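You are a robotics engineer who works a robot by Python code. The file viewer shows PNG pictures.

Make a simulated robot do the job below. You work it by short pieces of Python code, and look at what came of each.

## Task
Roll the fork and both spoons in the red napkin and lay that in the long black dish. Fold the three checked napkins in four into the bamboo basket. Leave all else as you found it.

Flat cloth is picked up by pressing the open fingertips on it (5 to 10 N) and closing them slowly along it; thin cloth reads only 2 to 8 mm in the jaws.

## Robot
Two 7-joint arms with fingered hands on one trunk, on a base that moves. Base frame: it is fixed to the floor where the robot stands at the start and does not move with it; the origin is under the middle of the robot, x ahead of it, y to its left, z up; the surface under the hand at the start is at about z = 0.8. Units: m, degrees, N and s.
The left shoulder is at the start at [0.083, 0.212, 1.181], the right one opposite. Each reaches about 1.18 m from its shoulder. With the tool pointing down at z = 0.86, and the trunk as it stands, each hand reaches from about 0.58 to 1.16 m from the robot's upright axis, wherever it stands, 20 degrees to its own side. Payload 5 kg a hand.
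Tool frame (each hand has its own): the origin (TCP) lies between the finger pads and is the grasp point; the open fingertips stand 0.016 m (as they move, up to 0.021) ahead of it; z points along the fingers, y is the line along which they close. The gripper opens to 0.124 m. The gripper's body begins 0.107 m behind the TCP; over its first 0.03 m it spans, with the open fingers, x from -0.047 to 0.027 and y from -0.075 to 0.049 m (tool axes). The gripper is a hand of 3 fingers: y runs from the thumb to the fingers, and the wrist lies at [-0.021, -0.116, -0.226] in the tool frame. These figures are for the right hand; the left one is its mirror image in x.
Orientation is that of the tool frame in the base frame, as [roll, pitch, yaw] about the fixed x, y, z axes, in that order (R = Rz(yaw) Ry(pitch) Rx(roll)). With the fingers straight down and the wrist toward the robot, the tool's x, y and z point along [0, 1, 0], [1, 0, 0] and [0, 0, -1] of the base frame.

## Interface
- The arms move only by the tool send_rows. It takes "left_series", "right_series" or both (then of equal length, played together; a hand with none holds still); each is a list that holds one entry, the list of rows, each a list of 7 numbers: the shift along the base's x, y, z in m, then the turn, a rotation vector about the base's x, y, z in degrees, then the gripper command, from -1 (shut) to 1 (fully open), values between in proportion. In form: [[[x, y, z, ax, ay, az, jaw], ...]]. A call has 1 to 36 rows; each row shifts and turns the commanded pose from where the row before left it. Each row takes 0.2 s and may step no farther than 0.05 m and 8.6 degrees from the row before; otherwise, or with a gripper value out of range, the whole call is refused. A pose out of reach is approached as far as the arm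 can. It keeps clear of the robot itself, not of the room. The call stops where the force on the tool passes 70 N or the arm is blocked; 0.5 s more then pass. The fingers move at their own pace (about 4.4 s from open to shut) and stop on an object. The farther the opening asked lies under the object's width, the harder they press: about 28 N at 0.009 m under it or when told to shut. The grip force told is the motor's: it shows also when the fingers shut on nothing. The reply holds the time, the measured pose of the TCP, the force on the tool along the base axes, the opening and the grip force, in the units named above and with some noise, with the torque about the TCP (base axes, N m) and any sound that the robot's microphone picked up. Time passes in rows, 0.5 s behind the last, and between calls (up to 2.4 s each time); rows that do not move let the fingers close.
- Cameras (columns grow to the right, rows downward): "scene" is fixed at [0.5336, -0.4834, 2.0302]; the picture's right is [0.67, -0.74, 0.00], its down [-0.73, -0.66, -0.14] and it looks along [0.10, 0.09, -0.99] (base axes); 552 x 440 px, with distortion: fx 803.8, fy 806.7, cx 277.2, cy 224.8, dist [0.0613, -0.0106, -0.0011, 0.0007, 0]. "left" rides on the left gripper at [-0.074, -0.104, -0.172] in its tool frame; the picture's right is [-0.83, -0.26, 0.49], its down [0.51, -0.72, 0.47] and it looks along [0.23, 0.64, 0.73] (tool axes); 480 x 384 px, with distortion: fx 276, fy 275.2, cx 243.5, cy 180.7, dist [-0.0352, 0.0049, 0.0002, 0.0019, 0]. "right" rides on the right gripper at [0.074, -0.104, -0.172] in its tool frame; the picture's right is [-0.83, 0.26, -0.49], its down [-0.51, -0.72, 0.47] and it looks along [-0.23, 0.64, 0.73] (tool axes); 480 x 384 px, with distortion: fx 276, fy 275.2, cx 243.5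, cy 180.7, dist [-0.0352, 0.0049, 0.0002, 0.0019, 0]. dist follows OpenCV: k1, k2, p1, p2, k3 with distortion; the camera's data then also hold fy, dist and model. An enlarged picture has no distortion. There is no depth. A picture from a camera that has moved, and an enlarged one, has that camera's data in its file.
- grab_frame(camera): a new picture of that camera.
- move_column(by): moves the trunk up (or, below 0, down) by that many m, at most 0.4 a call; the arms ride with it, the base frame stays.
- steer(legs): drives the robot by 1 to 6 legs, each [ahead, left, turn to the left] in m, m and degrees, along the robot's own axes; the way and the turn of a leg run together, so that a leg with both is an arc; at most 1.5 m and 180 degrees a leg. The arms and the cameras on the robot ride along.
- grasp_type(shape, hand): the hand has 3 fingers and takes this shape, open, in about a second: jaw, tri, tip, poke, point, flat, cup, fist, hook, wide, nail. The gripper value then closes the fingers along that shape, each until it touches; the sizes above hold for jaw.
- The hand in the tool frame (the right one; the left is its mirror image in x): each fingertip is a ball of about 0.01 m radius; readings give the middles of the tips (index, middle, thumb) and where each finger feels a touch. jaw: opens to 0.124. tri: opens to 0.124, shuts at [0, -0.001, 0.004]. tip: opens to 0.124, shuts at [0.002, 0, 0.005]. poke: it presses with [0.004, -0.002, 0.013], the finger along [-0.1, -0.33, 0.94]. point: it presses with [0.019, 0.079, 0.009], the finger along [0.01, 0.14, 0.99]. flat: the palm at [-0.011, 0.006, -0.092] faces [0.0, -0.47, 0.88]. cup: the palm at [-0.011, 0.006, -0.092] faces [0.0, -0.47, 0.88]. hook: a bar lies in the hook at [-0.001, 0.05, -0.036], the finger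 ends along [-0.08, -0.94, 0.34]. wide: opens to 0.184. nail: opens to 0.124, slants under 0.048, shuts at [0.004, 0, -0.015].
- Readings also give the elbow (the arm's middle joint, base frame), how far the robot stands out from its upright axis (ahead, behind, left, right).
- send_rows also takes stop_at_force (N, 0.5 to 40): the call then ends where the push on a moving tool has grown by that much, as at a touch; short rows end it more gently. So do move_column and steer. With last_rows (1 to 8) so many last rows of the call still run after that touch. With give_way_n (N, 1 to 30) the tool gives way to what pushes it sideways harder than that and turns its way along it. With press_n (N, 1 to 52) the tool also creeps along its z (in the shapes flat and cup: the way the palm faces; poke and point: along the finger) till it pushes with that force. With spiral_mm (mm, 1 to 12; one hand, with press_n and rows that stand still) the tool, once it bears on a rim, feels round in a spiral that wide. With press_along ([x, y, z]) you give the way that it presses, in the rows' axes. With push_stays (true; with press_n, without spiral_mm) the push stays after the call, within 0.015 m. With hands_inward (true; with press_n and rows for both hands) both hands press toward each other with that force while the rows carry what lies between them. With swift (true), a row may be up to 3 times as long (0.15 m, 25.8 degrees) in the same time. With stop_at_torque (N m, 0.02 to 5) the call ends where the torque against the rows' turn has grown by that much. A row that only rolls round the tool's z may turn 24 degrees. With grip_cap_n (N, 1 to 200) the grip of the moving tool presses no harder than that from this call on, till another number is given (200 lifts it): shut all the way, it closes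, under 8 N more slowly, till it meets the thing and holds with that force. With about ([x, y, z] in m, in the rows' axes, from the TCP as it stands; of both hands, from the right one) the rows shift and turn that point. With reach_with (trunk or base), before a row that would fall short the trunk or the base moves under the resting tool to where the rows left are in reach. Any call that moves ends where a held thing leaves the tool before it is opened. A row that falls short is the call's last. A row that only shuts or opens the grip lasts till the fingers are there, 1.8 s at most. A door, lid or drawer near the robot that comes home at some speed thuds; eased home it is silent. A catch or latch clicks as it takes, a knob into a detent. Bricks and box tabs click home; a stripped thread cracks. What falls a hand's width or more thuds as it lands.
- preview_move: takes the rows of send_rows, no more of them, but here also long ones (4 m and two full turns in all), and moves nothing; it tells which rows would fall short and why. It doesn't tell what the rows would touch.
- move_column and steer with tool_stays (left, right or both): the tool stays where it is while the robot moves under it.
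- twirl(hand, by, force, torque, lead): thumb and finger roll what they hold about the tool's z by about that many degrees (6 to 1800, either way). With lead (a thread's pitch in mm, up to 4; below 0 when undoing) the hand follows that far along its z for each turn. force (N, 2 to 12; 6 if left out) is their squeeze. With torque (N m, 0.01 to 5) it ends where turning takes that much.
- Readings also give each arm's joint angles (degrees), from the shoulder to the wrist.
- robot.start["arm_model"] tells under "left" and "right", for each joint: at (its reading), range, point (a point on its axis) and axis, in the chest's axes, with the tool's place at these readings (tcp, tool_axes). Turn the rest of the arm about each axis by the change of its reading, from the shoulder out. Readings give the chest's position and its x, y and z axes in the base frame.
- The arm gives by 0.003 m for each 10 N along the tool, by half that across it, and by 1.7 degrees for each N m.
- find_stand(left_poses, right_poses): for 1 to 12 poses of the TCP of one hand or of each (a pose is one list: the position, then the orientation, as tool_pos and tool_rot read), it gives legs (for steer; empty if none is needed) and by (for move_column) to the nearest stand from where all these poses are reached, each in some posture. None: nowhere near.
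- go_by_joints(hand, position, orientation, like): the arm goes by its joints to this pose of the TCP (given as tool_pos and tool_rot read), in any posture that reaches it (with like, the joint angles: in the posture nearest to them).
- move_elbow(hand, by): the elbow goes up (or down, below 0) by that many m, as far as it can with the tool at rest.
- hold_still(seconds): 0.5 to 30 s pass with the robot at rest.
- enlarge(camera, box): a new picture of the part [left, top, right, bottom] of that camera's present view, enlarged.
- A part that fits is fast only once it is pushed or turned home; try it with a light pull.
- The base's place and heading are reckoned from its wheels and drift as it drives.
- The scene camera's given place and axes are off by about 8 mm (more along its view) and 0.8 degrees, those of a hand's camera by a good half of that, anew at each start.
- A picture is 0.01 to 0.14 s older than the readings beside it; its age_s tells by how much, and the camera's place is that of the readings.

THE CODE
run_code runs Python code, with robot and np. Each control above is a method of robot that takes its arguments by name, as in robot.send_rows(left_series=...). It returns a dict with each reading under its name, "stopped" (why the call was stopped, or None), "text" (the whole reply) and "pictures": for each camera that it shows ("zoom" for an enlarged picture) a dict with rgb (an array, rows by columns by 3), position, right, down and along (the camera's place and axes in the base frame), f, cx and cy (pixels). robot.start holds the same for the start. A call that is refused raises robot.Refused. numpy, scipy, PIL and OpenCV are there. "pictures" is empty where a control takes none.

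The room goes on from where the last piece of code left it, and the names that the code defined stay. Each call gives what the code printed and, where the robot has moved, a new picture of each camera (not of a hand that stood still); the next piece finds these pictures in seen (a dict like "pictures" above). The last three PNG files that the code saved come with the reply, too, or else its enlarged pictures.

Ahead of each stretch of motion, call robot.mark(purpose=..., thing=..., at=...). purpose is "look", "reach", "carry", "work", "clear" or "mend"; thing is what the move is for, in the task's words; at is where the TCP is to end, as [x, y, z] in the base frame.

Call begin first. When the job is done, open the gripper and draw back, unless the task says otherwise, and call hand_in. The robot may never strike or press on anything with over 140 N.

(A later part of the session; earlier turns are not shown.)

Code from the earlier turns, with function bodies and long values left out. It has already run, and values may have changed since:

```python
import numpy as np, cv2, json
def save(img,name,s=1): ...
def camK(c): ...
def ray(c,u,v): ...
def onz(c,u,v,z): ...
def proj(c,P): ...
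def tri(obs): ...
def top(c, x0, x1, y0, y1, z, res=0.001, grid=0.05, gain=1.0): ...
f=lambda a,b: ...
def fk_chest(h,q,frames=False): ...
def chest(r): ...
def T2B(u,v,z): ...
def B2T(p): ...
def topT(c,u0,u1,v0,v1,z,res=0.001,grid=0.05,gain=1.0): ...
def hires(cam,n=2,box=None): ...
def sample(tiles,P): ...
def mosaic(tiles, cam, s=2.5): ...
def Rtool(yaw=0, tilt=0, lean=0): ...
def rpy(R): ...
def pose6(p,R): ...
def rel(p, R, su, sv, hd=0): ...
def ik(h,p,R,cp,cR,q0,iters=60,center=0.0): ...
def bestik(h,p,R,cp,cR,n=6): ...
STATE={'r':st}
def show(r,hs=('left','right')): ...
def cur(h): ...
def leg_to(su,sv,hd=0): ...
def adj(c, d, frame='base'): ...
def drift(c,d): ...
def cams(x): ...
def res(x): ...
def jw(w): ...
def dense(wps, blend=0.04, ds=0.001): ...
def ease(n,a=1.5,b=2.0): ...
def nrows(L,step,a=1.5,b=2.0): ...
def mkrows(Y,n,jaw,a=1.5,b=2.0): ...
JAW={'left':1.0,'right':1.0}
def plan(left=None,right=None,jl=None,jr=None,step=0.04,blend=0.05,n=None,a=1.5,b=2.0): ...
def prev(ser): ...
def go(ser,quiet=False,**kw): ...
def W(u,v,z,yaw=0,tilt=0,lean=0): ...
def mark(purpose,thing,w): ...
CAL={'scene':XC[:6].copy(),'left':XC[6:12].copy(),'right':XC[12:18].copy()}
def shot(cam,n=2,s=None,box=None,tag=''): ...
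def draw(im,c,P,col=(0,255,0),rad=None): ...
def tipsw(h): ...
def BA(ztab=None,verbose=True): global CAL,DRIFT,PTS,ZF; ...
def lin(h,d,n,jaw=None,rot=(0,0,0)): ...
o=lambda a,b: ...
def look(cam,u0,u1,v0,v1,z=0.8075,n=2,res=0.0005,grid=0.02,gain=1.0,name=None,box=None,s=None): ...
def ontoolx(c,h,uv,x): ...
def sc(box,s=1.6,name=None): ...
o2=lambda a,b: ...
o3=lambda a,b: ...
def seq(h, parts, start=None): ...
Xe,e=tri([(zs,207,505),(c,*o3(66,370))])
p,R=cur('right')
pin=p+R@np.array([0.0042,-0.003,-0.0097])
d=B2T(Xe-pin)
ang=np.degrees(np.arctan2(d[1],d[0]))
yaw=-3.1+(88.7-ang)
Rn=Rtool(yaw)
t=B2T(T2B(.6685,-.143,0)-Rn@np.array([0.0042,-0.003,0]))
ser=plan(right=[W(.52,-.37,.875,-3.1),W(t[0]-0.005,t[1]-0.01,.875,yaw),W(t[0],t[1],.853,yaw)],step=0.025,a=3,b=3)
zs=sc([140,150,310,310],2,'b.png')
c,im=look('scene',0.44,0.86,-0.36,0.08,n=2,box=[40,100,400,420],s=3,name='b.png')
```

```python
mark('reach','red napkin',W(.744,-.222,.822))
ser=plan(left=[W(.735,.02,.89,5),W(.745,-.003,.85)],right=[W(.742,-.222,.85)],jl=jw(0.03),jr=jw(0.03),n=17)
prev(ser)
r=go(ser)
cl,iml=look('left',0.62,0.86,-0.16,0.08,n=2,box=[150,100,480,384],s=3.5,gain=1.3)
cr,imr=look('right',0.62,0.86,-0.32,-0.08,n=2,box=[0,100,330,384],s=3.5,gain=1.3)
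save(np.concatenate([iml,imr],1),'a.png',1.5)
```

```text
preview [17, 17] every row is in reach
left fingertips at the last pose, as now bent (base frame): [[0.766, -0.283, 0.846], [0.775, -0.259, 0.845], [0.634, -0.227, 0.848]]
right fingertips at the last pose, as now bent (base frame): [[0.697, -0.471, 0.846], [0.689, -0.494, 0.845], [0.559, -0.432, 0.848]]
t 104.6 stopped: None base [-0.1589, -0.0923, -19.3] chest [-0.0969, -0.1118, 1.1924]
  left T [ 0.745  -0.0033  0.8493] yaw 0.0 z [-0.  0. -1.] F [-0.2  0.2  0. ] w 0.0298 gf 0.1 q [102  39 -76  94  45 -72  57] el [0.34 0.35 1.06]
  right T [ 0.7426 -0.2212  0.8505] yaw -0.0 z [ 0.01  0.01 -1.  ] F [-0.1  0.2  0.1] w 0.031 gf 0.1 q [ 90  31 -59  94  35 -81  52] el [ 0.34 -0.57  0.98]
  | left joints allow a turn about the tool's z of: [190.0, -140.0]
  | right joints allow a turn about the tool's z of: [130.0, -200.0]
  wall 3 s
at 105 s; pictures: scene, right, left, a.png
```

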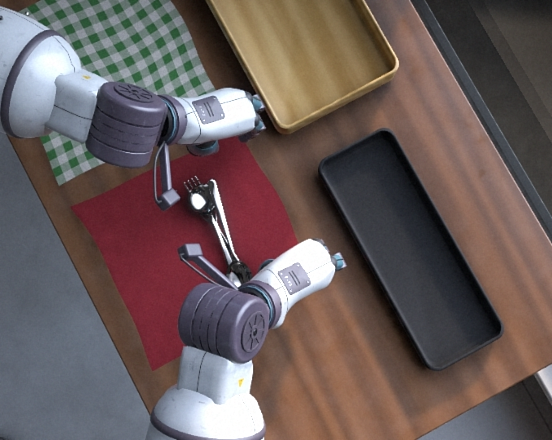

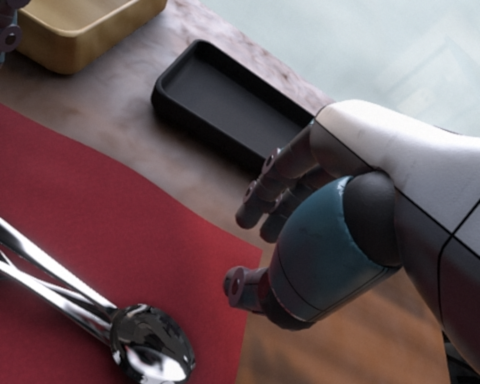

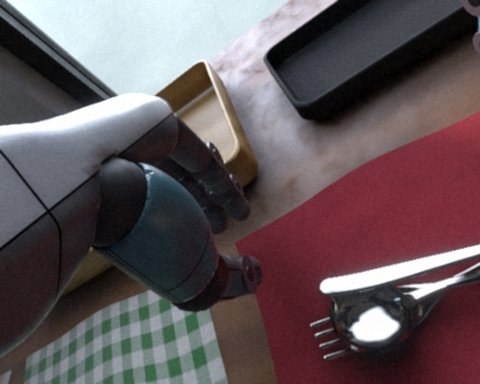

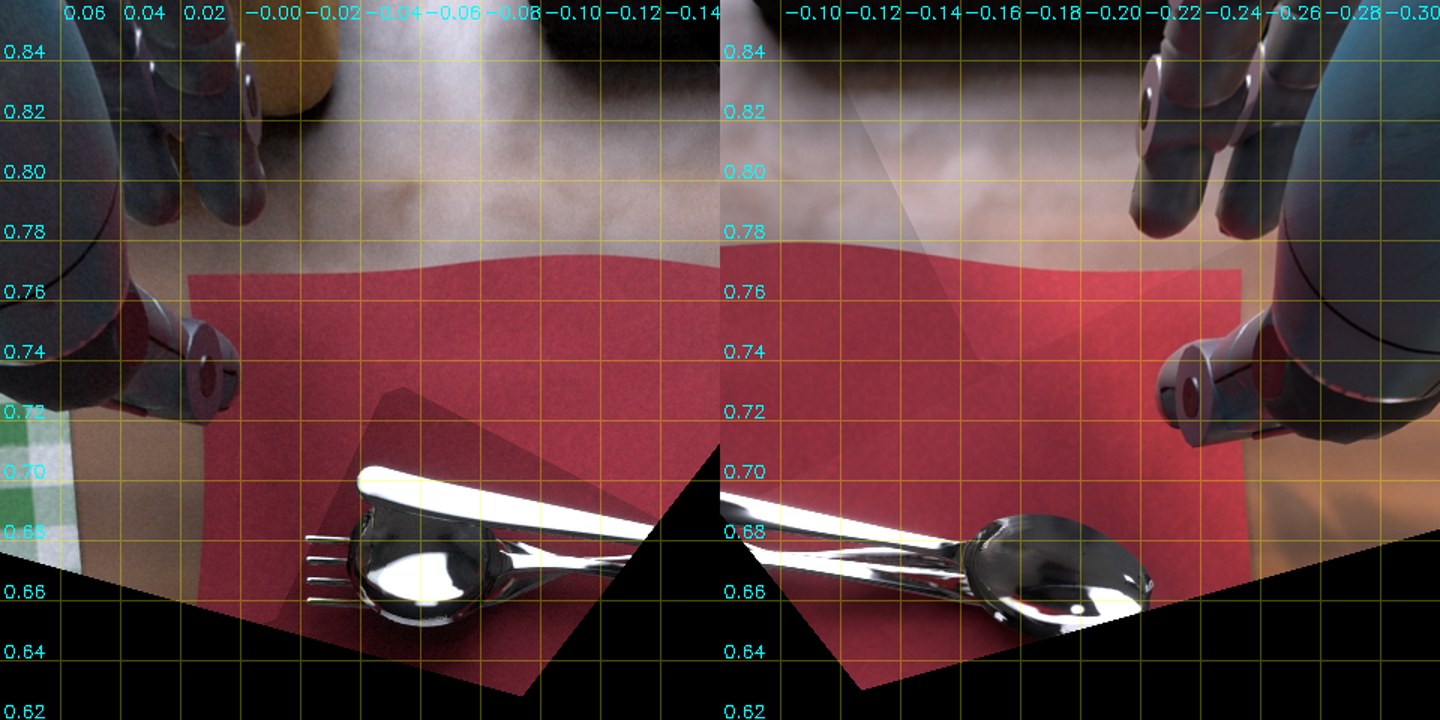

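```python
def closing(h,w0,shift=(0,0),pre=5,dw=0.004,rep=1,post=3):
    # shift: TCP shift (u,v) per metre of opening closed
    rows=lin(h,(0,0,0),pre,jw(w0)); w=w0
    while w>1e-6:
        d=min(dw,w) if w-dw>0.003 else w; w-=d
        rows+=lin(h,(shift[0]*d,shift[1]*d,0),rep,jw(w) if w>1e-6 else -1.0)
    return rows+lin(h,(0,0,0),post,-1.0)
r=go(plan(left=[W(.7405,-.008,.826)],right=[W(.7415,-.228,.826)],step=0.008,a=0,b=2),stop_at_force=3)
mark('work','red napkin',W(.727,-.228,.822))
r=go({h+'_series':[closing(h,0.03,(-0.5,0),pre=7,rep=2)] for h in('left','right')},press_n=6,grip_cap_n=20)
def pair(n=2,gain=1.3,name='a.png'):
    a=shot('left',n,3,box=[130,120,480,384]); b=shot('right',n,3,box=[0,120,350,384])
    save(np.clip(np.concatenate([a['rgb'][360:,390:],b['rgb'][360:,:1050]],1)*gain,0,255),name,0.9); return a,b
a,b=pair()
```

```text
t 106.2 stopped: None base [-0.1589, -0.0923, -19.3] chest [-0.0969, -0.1118, 1.1924]
  left T [ 0.7407 -0.0076  0.8268] yaw 0.0 z [-0.  0. -1.] F [0.  0.2 0. ] w 0.0298 gf 0.0 q [100  39 -76  94  43 -71  58] el [0.33 0.35 1.05]
  right T [ 0.7416 -0.2285  0.8258] yaw 0.0 z [ 0. -0. -1.] F [-0.1  0.2  0. ] w 0.031 gf 0.0 q [ 89  32 -59  94  34 -79  51] el [ 0.33 -0.57  0.97]
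  | left joints allow a turn about the tool's z of: [200.0, -130.0]
  | right joints allow a turn about the tool's z of: [130.0, -200.0]
  wall 1 s
t 112.5 stopped: None base [-0.1589, -0.0923, -19.3] chest [-0.0978, -0.1112, 1.1925]
  left T [ 0.7263 -0.0083  0.816 ] yaw 0.0 z [ 0.01 -0.   -1.  ] F [ 1.8 -0.2  7. ] w 0.0035 gf 19.6 q [ 98  40 -76  97  41 -70  60] el [0.33 0.35 1.04]
  right T [ 0.7271 -0.2289  0.8191] yaw -0.1 z [ 0.01 -0.   -1.  ] F [1.  0.1 6.4] w 0.0042 gf 20.2 q [ 87  32 -59  96  33 -80  52] el [ 0.32 -0.58  0.96]
  | left_touch: [[-0.0127, 0.0122, 0.0162], -, -]
  | left joints allow a turn about the tool's z of: [200.0, -130.0]
  | right joints allow a turn about the tool's z of: [130.0, -200.0]
  wall 32 s
at 113 s; pictures: scene, right, left, a.png
```

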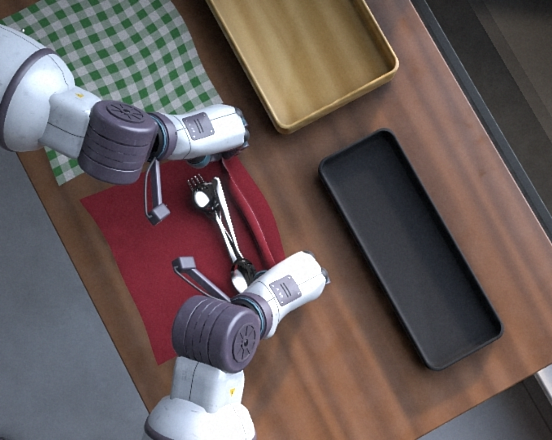

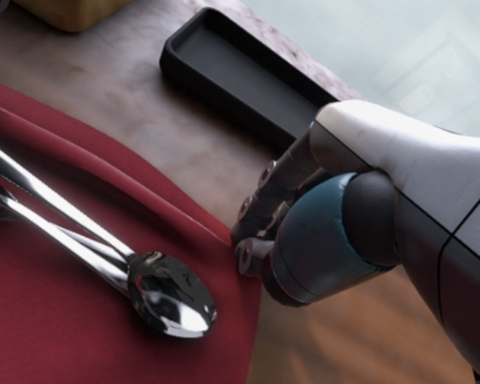

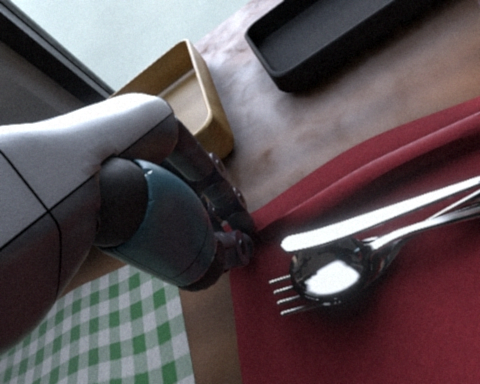

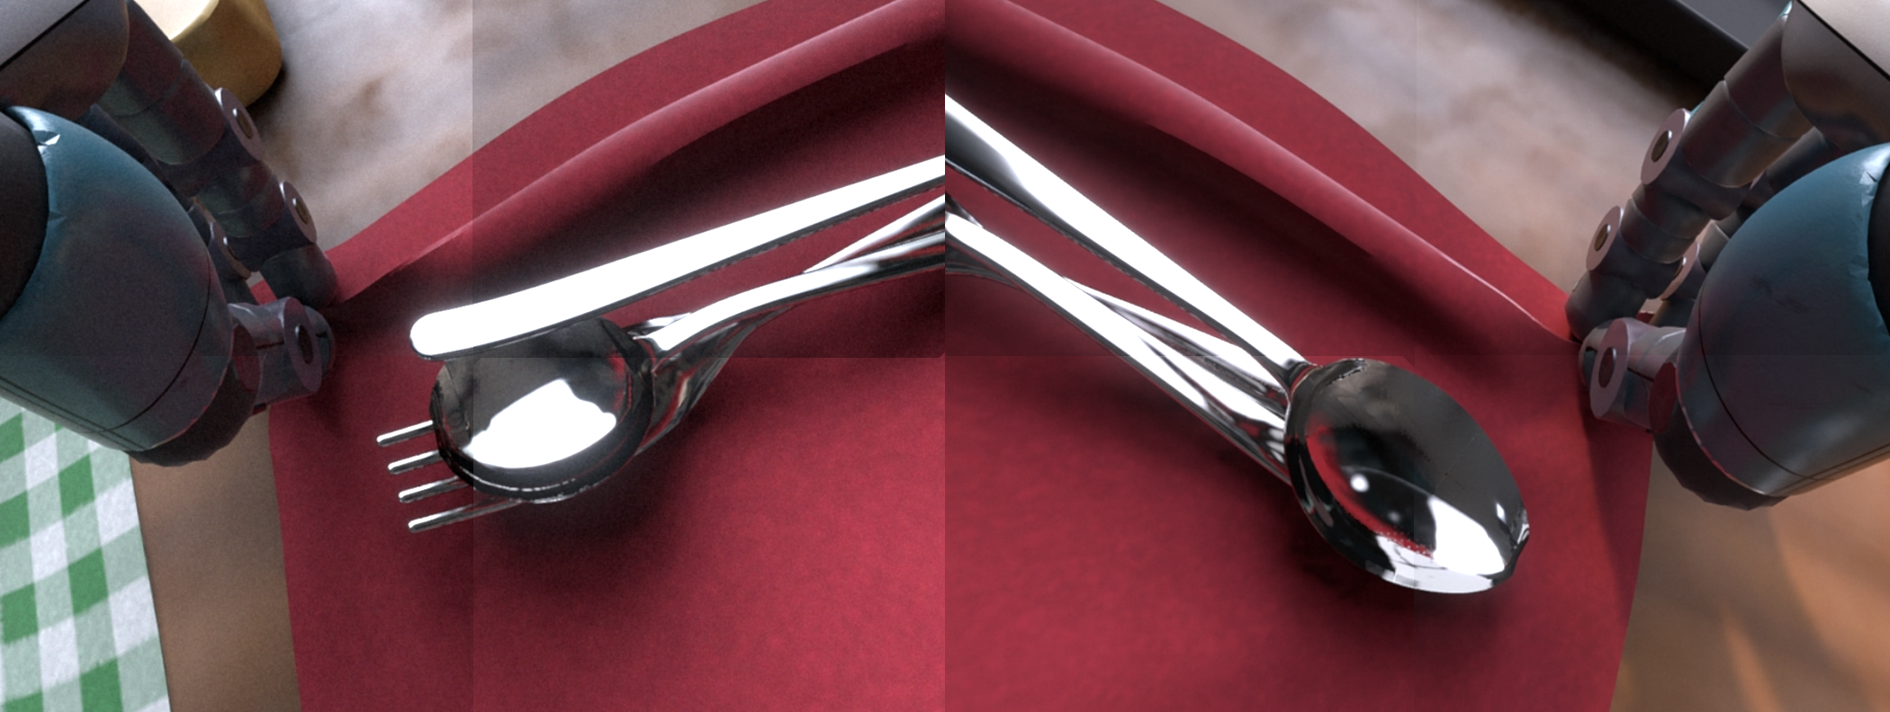

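```python
c,im=look('scene',0.44,0.86,-0.36,0.08,n=2,box=[40,100,400,420],s=3,name='a.png')
ims=[]
for h,bx in (('left',[180,180,300,290]),('right',[187,190,307,300])):
    z=robot.enlarge(camera=h,box=bx)['pictures']['zoom']; ims.append(np.clip(z['rgb']*2.2,0,255)[:384,:480])
save(np.concatenate(ims,1),'b.png',1.8)
print(STATE['r']['left_fingertips'],STATE['r']['right_fingertips'])
```

```text
[[-0.0075, 0.0107, 0.0056], [0.0164, 0.0065, 0.002], [0.0002, -0.0075, 0.0026]] [[0.0084, 0.008, 0.0038], [-0.0158, 0.0075, 0.0031], [0.0002, -0.0046, -0.0004]]
at 113 s; pictures: a.png, b.png
```

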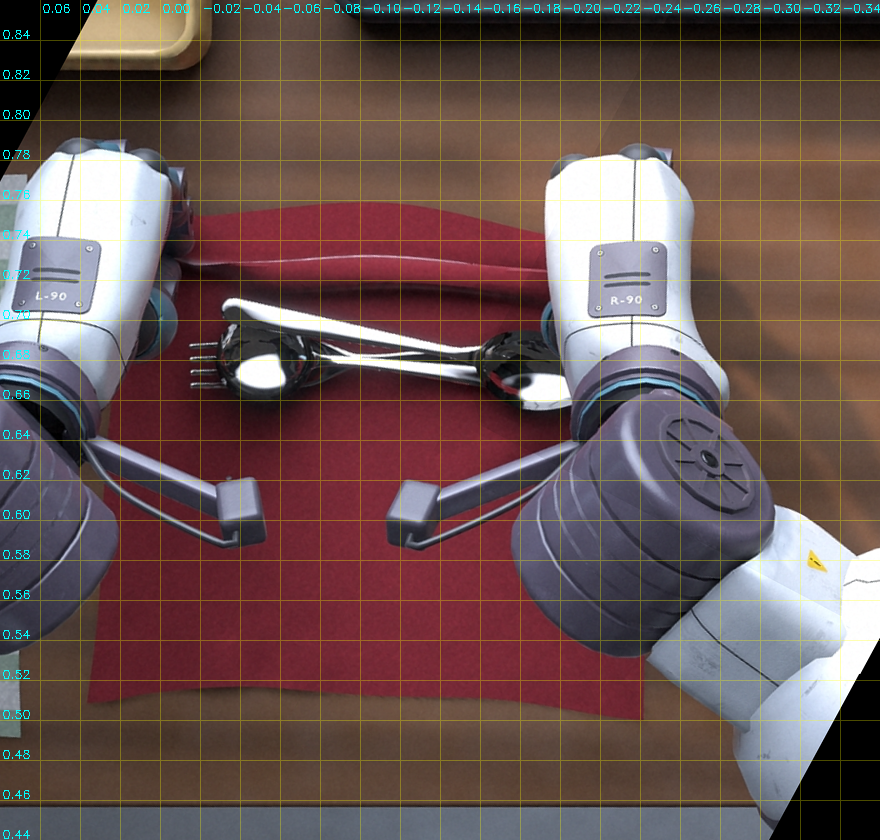

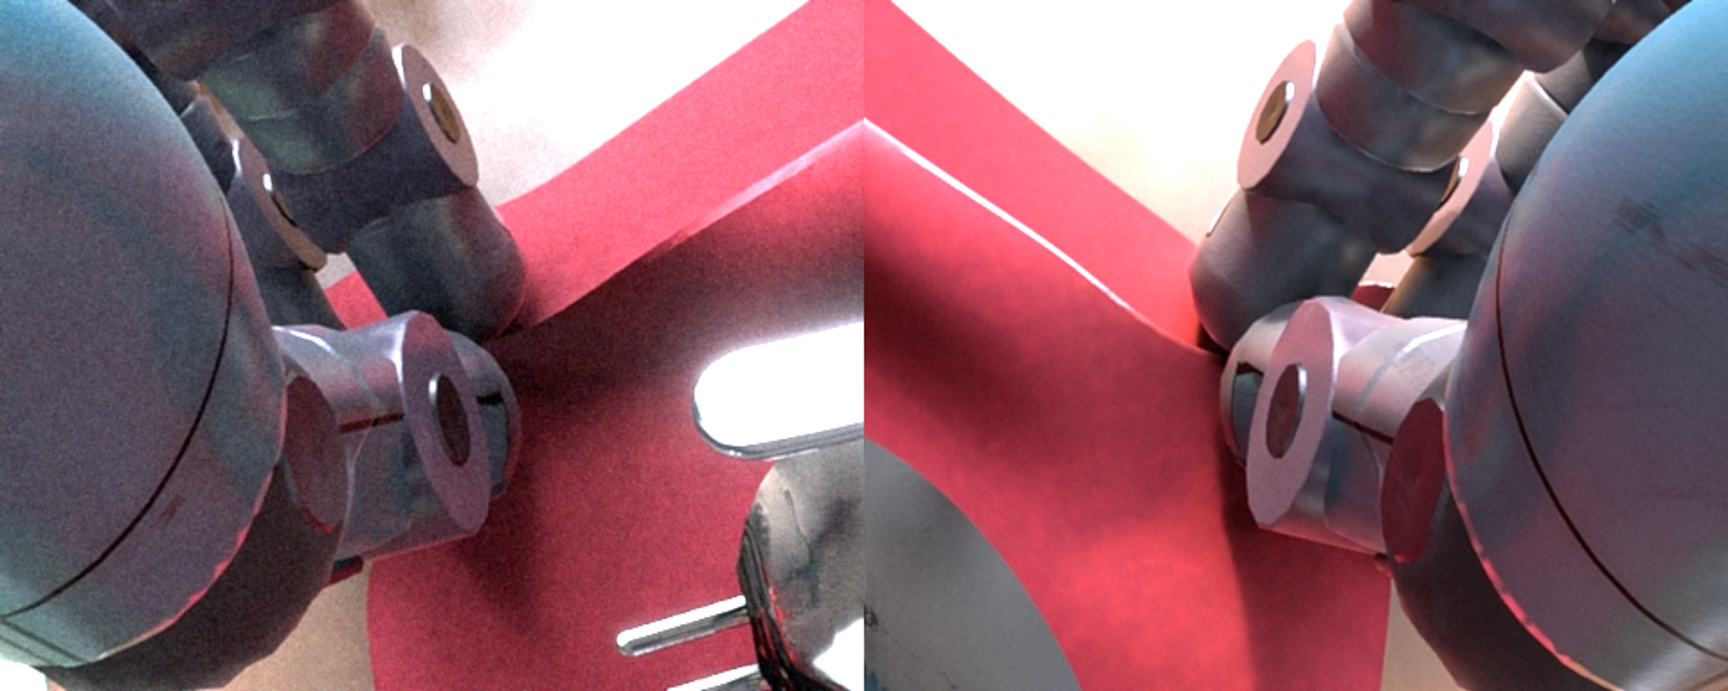

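```python
r=go({h+'_series':[lin(h,(-0.002,0,0.008),2)+lin(h,(-0.008,0,0.022),4)] for h in('left','right')})
print(r['left_fingertips'],r['right_fingertips'])
a,b=pair()
```

```text
t 114.2 stopped: None base [-0.1589, -0.0923, -19.3] chest [-0.0968, -0.1117, 1.1924]
  left T [ 0.7169 -0.0078  0.842 ] yaw -0.0 z [ 0. -0. -1.] F [0.  0.2 0. ] w 0.0032 gf 19.6 q [100  40 -74  99  43 -74  60] el [0.32 0.36 1.05]
  right T [ 0.7173 -0.2285  0.8467] yaw 0.0 z [ 0. -0. -1.] F [ 0.1  0.1 -0.2] w 0.0038 gf 20.4 q [ 88  33 -58  99  34 -83  52] el [ 0.33 -0.58  0.97]
  | left joints allow a turn about the tool's z of: [210.0, -130.0]
  | right joints allow a turn about the tool's z of: [120.0, -210.0]
  wall 14 s
[[-0.0075, 0.0107, 0.0056], [0.0164, 0.0065, 0.002], [0.0002, -0.0075, 0.0026]] [[0.0084, 0.008, 0.0038], [-0.0165, 0.0058, 0.0036], [-0.0005, -0.0028, 0.0005]]
at 115 s; pictures: scene, right, left, a.png
```

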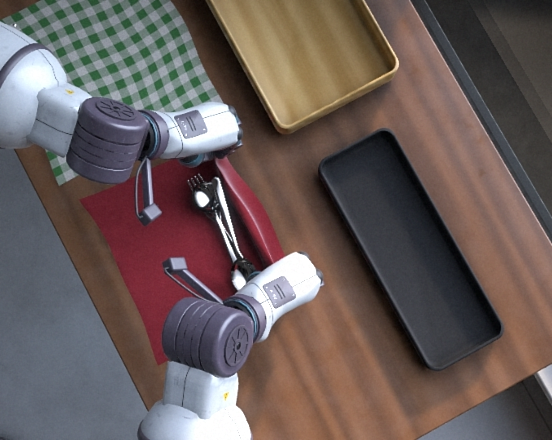

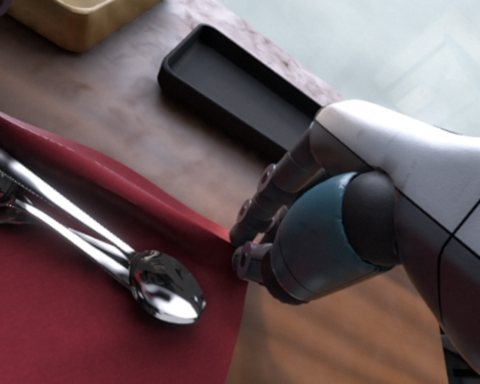

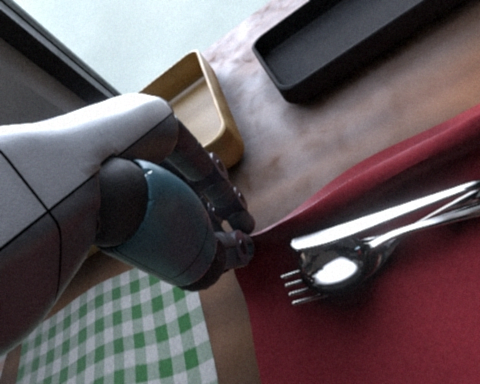

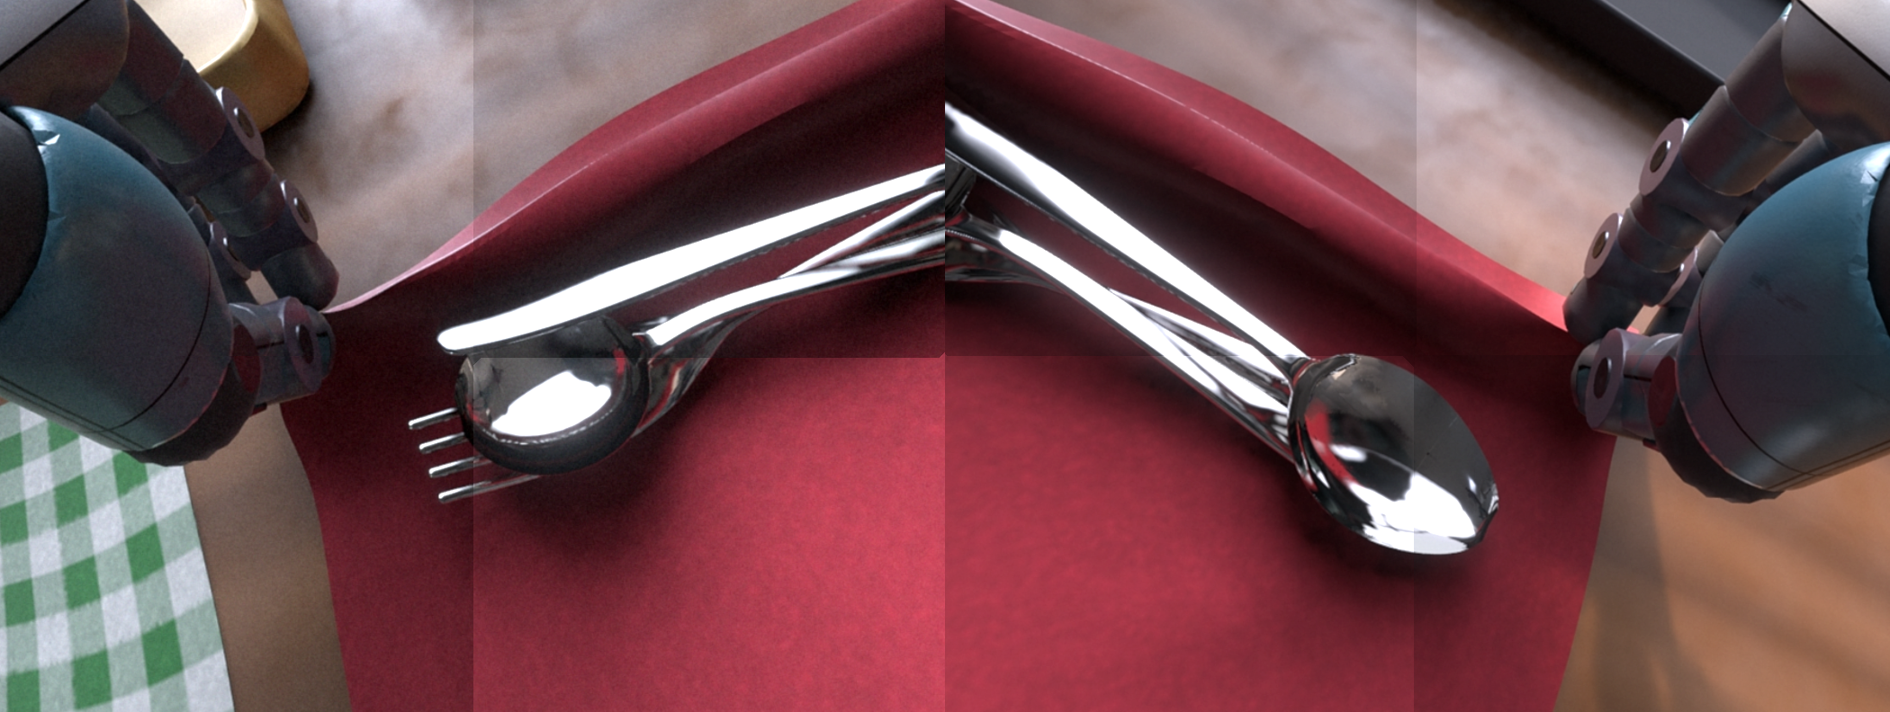

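```python
ser=plan(left=[W(.70,-.008,.856,0,-10),W(.675,-.008,.856,0,-22),W(.652,-.008,.846,0,-30)],right=[W(.70,-.2285,.859,0,-10),W(.675,-.2285,.859,0,-22),W(.650,-.2285,.849,0,-30)],step=0.016,blend=0.04)
prev(ser)
r=go(ser)
a,b=pair()
zs=sc([120,130,330,330],2,'b.png')
```

```text
preview [13, 13] every row is in reach
left fingertips at the last pose, as now bent (base frame): [[0.621, -0.235, 0.847], [0.623, -0.211, 0.847], [0.607, -0.222, 0.841]]
right fingertips at the last pose, as now bent (base frame): [[0.548, -0.427, 0.847], [0.539, -0.449, 0.847], [0.531, -0.43, 0.841]]
t 115.6 stopped: stopped in row 1 (right hand): the held thing left the tool; the commanded pose is now the measured one base [-0.1589, -0.0923, -19.3] chest [-0.0968, -0.1118, 1.1924]
  left T [ 0.7151 -0.0079  0.8432] yaw 0.0 z [ 0.02 -0.   -1.  ] F [-0.2 -0.2  0. ] w 0.0032 gf 20.5 q [ 99  41 -74 100  42 -73  60] el [0.32 0.36 1.05]
  right T [ 0.7154 -0.2288  0.8469] yaw -0.0 z [ 0.01  0.   -1.  ] F [ 0.1  0.1 -0.3] w 0.0 gf 20.0 q [ 88  33 -58 100  34 -82  53] el [ 0.32 -0.58  0.97]
  | left joints allow a turn about the tool's z of: [210.0, -120.0]
  | right joints allow a turn about the tool's z of: [120.0, -210.0]
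  | stopped in row 1 (right hand): the held thing left the tool; the commanded pose is now the measured one
  wall 7 s
at 121 s; pictures: scene, a.png, b.png
```

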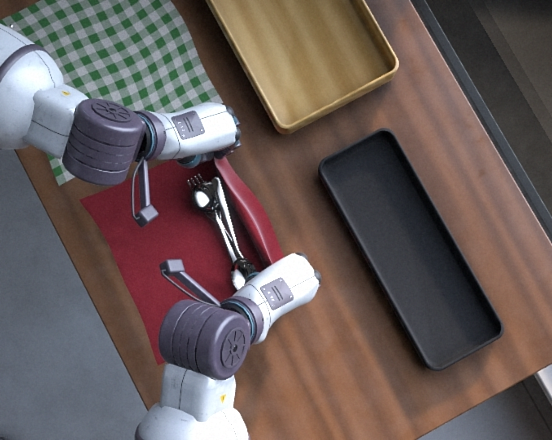

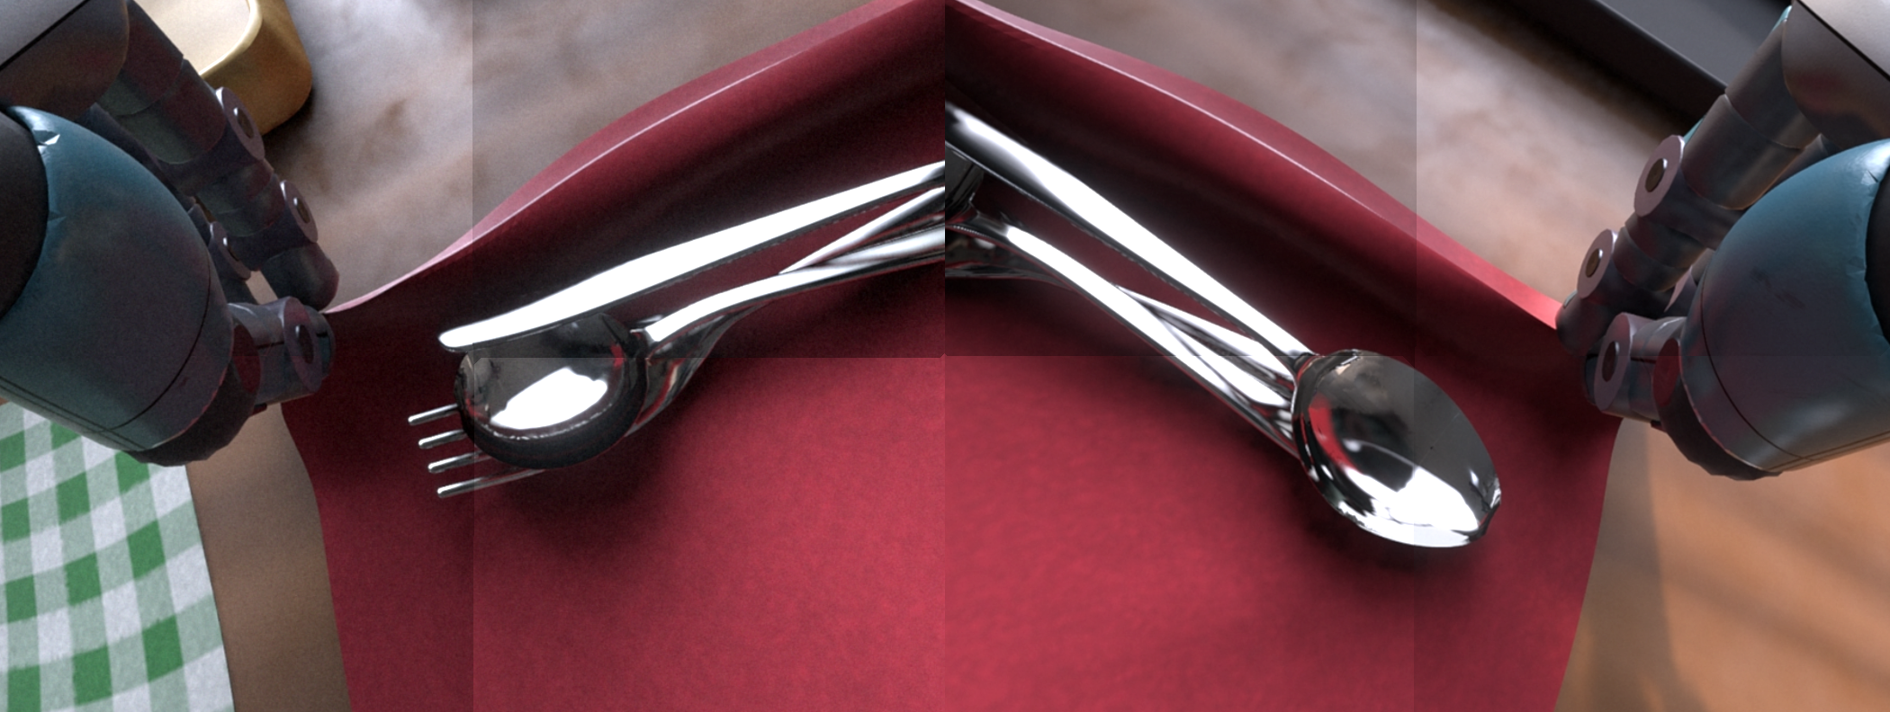

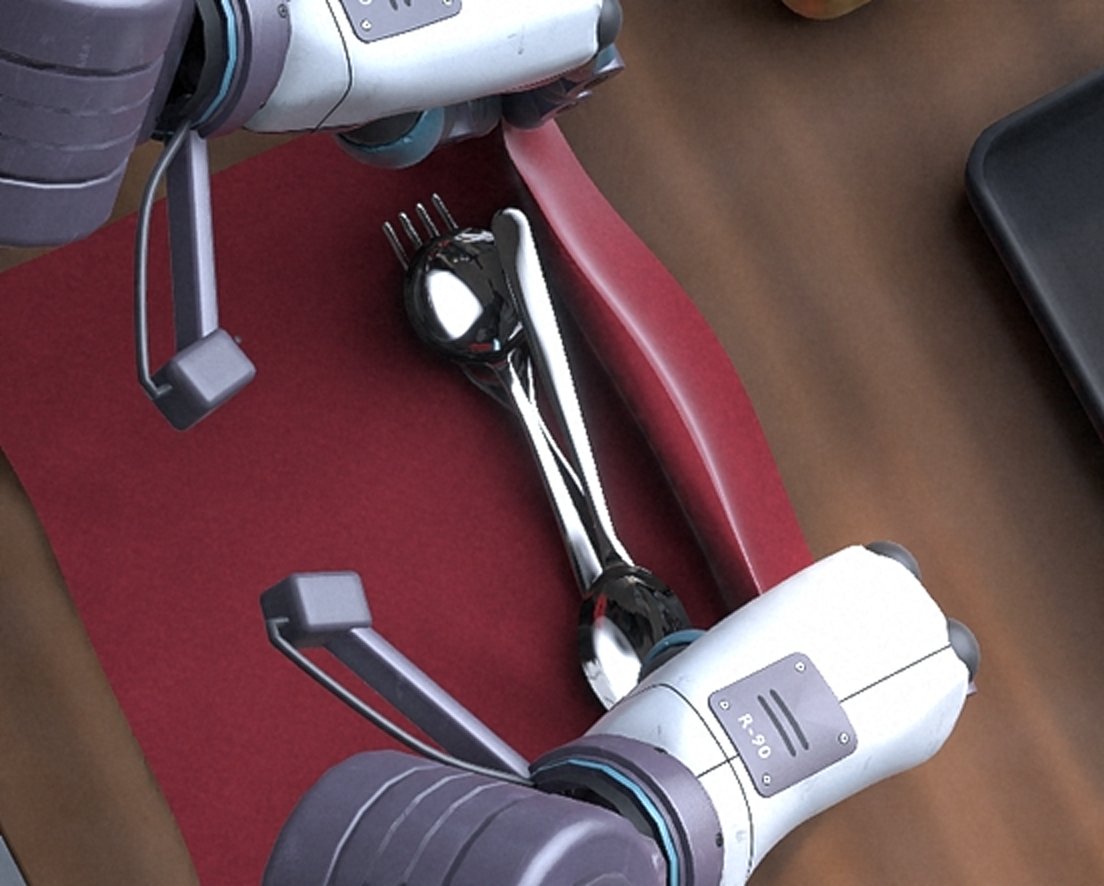

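```python
ims=[]
for h,bx in (('left',[190,195,300,300]),('right',[187,200,297,305])):
    z=robot.enlarge(camera=h,box=bx)['pictures']['zoom']; im=np.clip(z['rgb']*2.5,0,255).astype(np.uint8)[:384,:480].copy()
    z=adj(z,CAL[h],'cam')
    for t in tipsw(h): draw(im,z,t,rad=0.01)
    ims.append(im)
save(np.concatenate(ims,1),'b.png',2)
print(STATE['r']['left_fingertips'],STATE['r']['right_fingertips'])
print(robot.hold_still.__doc__)
```

```text
[[-0.0075, 0.0107, 0.0056], [0.0164, 0.0065, 0.002], [0.0002, -0.0075, 0.0026]] [[0.0102, 0.0038, 0.0052], [-0.0159, 0.0008, 0.0038], [-0.0012, -0.0054, 0.0025]]
None
at 124 s; pictures: b.png
```

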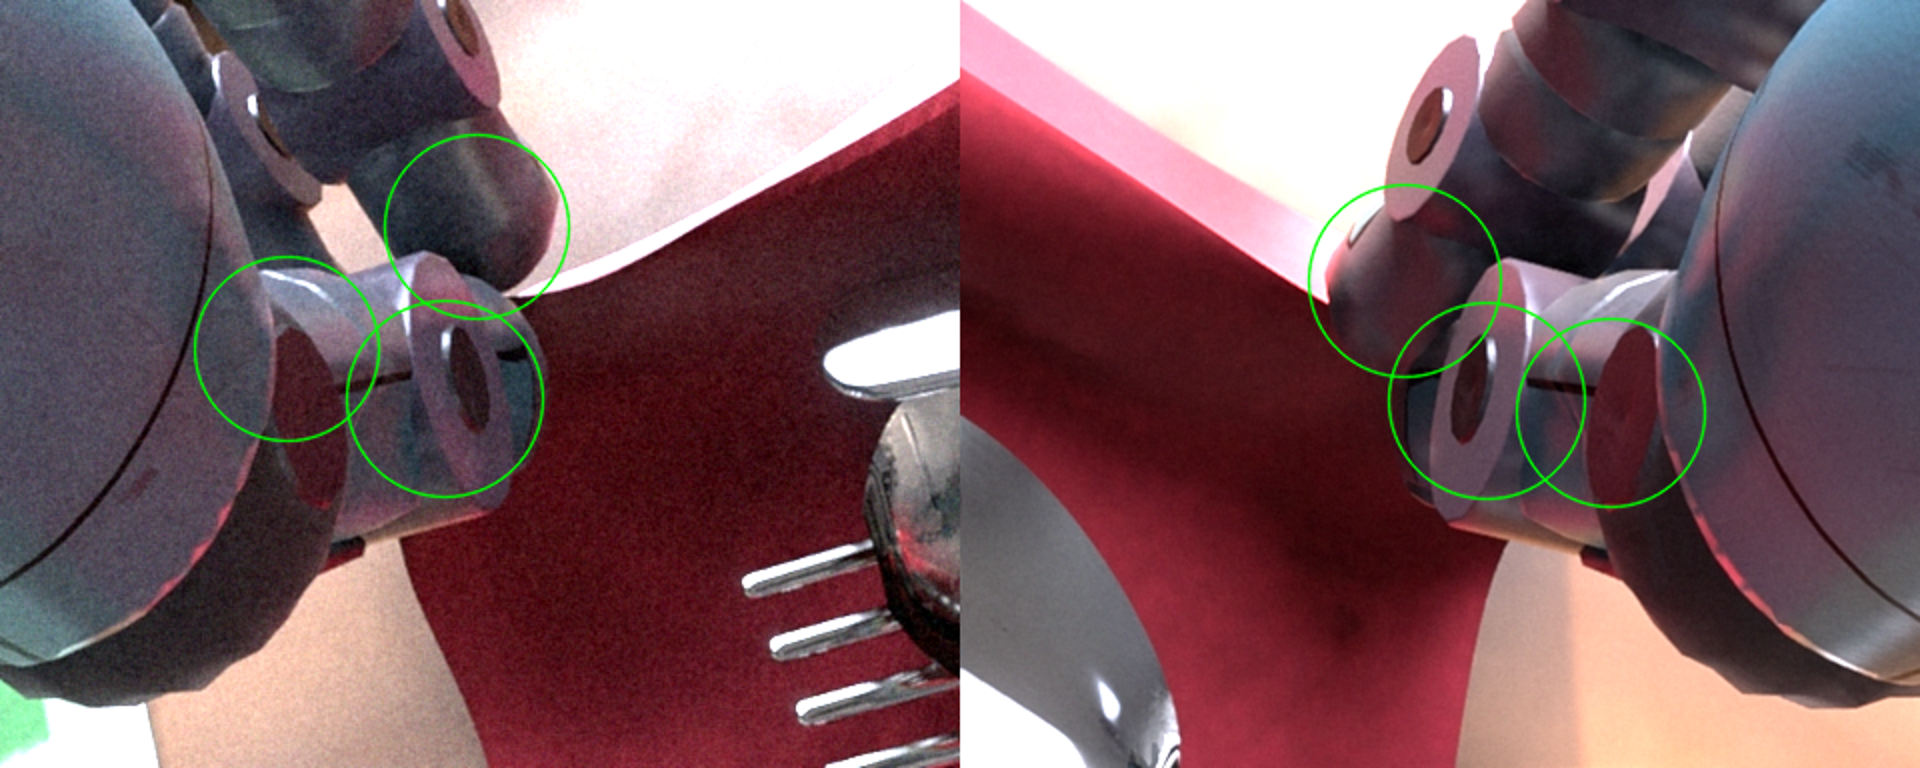

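```python
ser=plan(left=[W(.70,-.008,.856,0,-10),W(.675,-.008,.856,0,-22),W(.652,-.008,.846,0,-30)],right=[W(.70,-.2285,.859,0,-10),W(.675,-.2285,.859,0,-22),W(.650,-.2285,.849,0,-30)],step=0.016,blend=0.04)
r=go(ser)
a,b=pair()
zs=sc([120,130,330,330],2,'b.png')
```

```text
t 128.4 stopped: None base [-0.1589, -0.0923, -19.3] chest [-0.0968, -0.1116, 1.1931]
  left T [ 0.6519 -0.0079  0.846 ] yaw 0.4 z [ 0.5  -0.   -0.87] F [ 0.2  0.2 -0.2] w 0.0032 gf 19.8 q [ 87  49 -76 120  -1 -71  81] el [0.25 0.41 1.  ]
  right T [ 0.6496 -0.2277  0.8492] yaw -0.2 z [ 0.5  -0.   -0.87] F [0.6 1.4 0.6] w 0.0 gf 3.0 q [ 75  41 -61 120  -4 -74  70] el [ 0.24 -0.64  0.92]
  | left joints allow a turn about the tool's z of: [80.0, -80.0]
  | right joints allow a turn about the tool's z of: [90.0, -280.0]
  wall 36 s
at 129 s; pictures: scene, right, left, a.png, b.png
```

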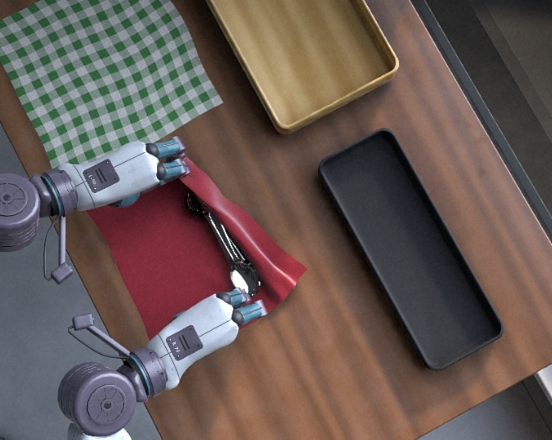

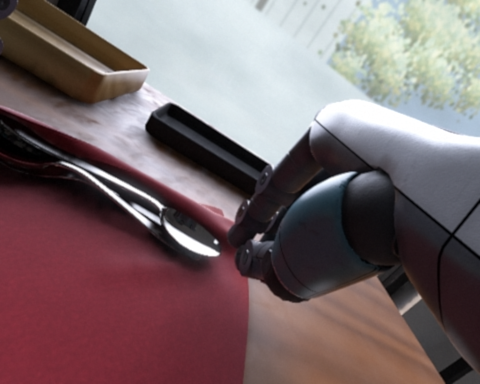

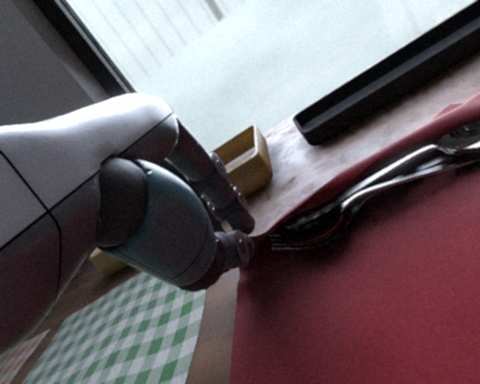

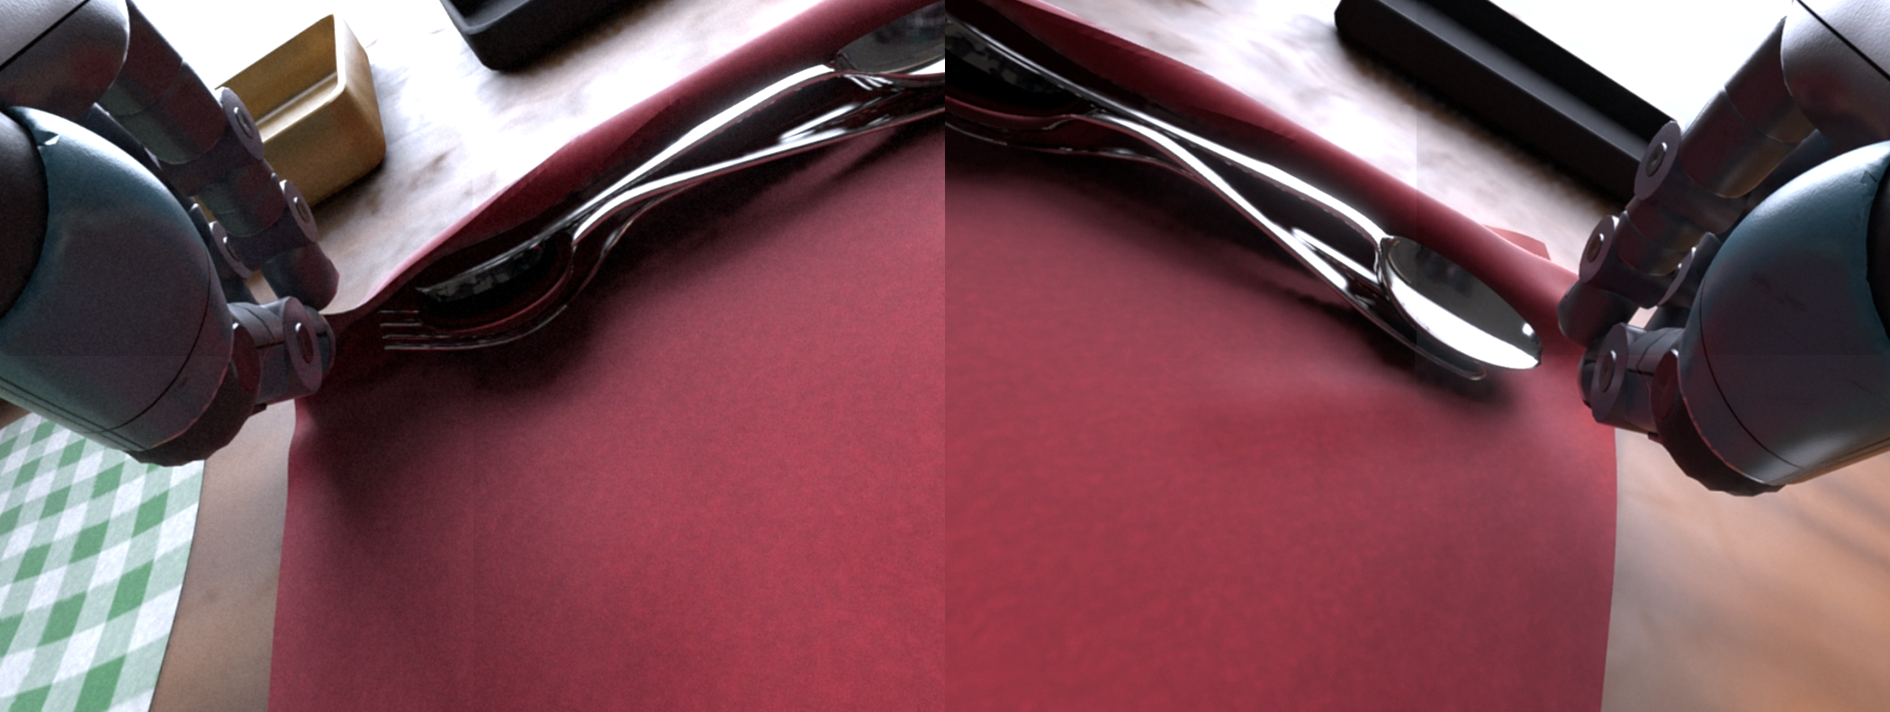

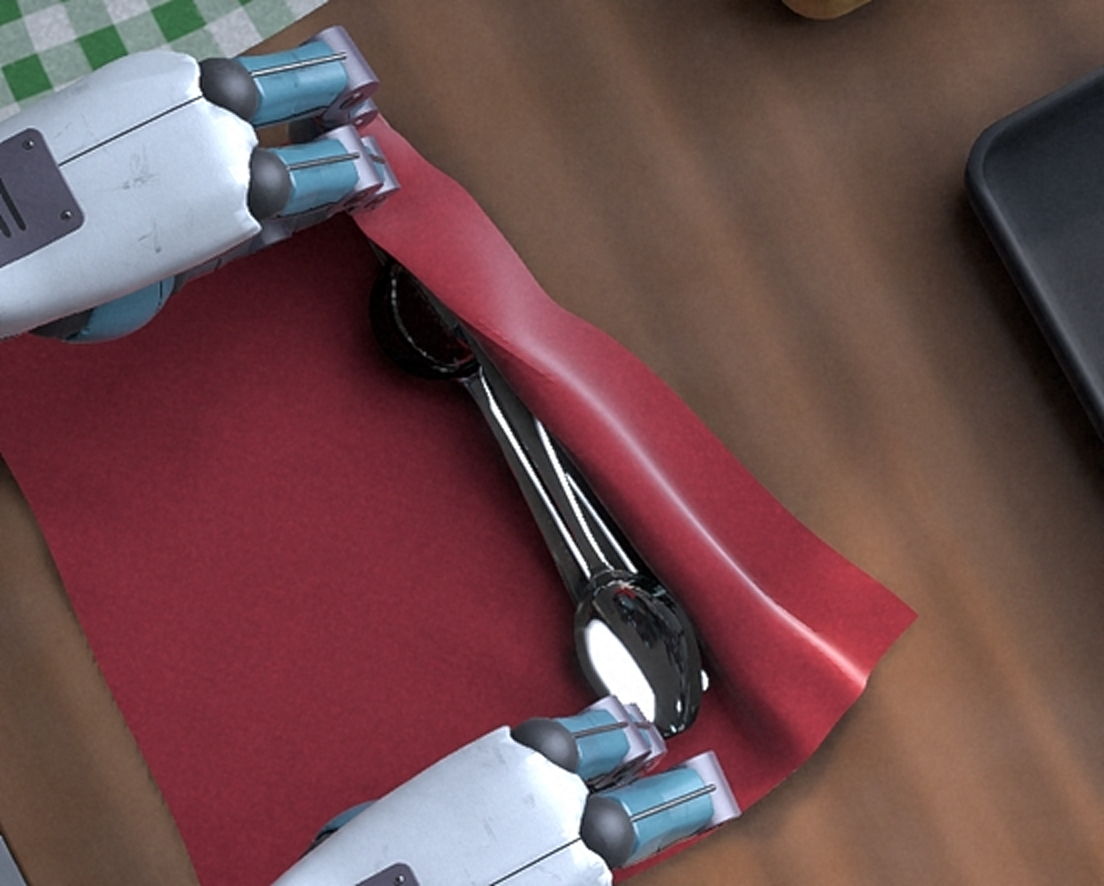

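```python
c,im=look('scene',0.44,0.86,-0.36,0.08,n=2,box=[40,100,400,420],s=3,name='a.png')
print(STATE['r']['left_fingertips'],STATE['r']['right_fingertips'])
```

```text
[[-0.0075, 0.0107, 0.0056], [0.0164, 0.0065, 0.002], [0.0002, -0.0075, 0.0026]] [[0.0093, 0.0064, 0.0042], [-0.0148, 0.0059, 0.0045], [-0.0023, -0.0059, 0.0023]]
at 129 s; pictures: a.png
```

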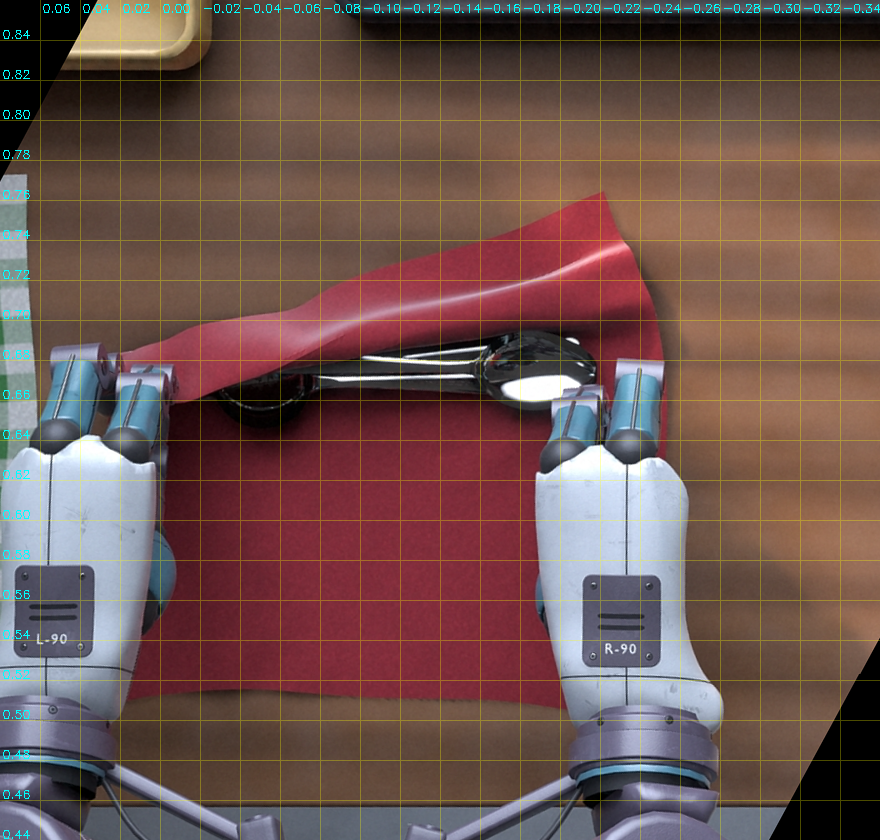

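```python
mark('mend','red napkin',W(.731,-.2155,.822))
ser=plan(right=[W(.675,-.228,.862,5,-18),W(.728,-.217,.852,22,0),W(.731,-.2155,.826,22,0)],jr=jw(0.03),step=0.022,blend=0.03)
r=go(ser)
c=shot('right',2,3,box=[0,120,350,384]); save(np.clip(c['rgb'][360:,:1050]*1.3,0,255),'a.png')
```

```text
t 131.7 stopped: None base [-0.1589, -0.0923, -19.3] chest [-0.0968, -0.1115, 1.1925]
  right T [ 0.731  -0.2156  0.8258] yaw 22.2 z [ 0.  0. -1.] F [-0.1  0.1 -0.1] w 0.0307 gf 0.1 q [ 91  35 -63  93  48 -67  31] el [ 0.33 -0.6   0.99]
  | right joints allow a turn about the tool's z of: [150.0, -180.0]
  wall 18 s
at 132 s; pictures: scene, right, a.png
```

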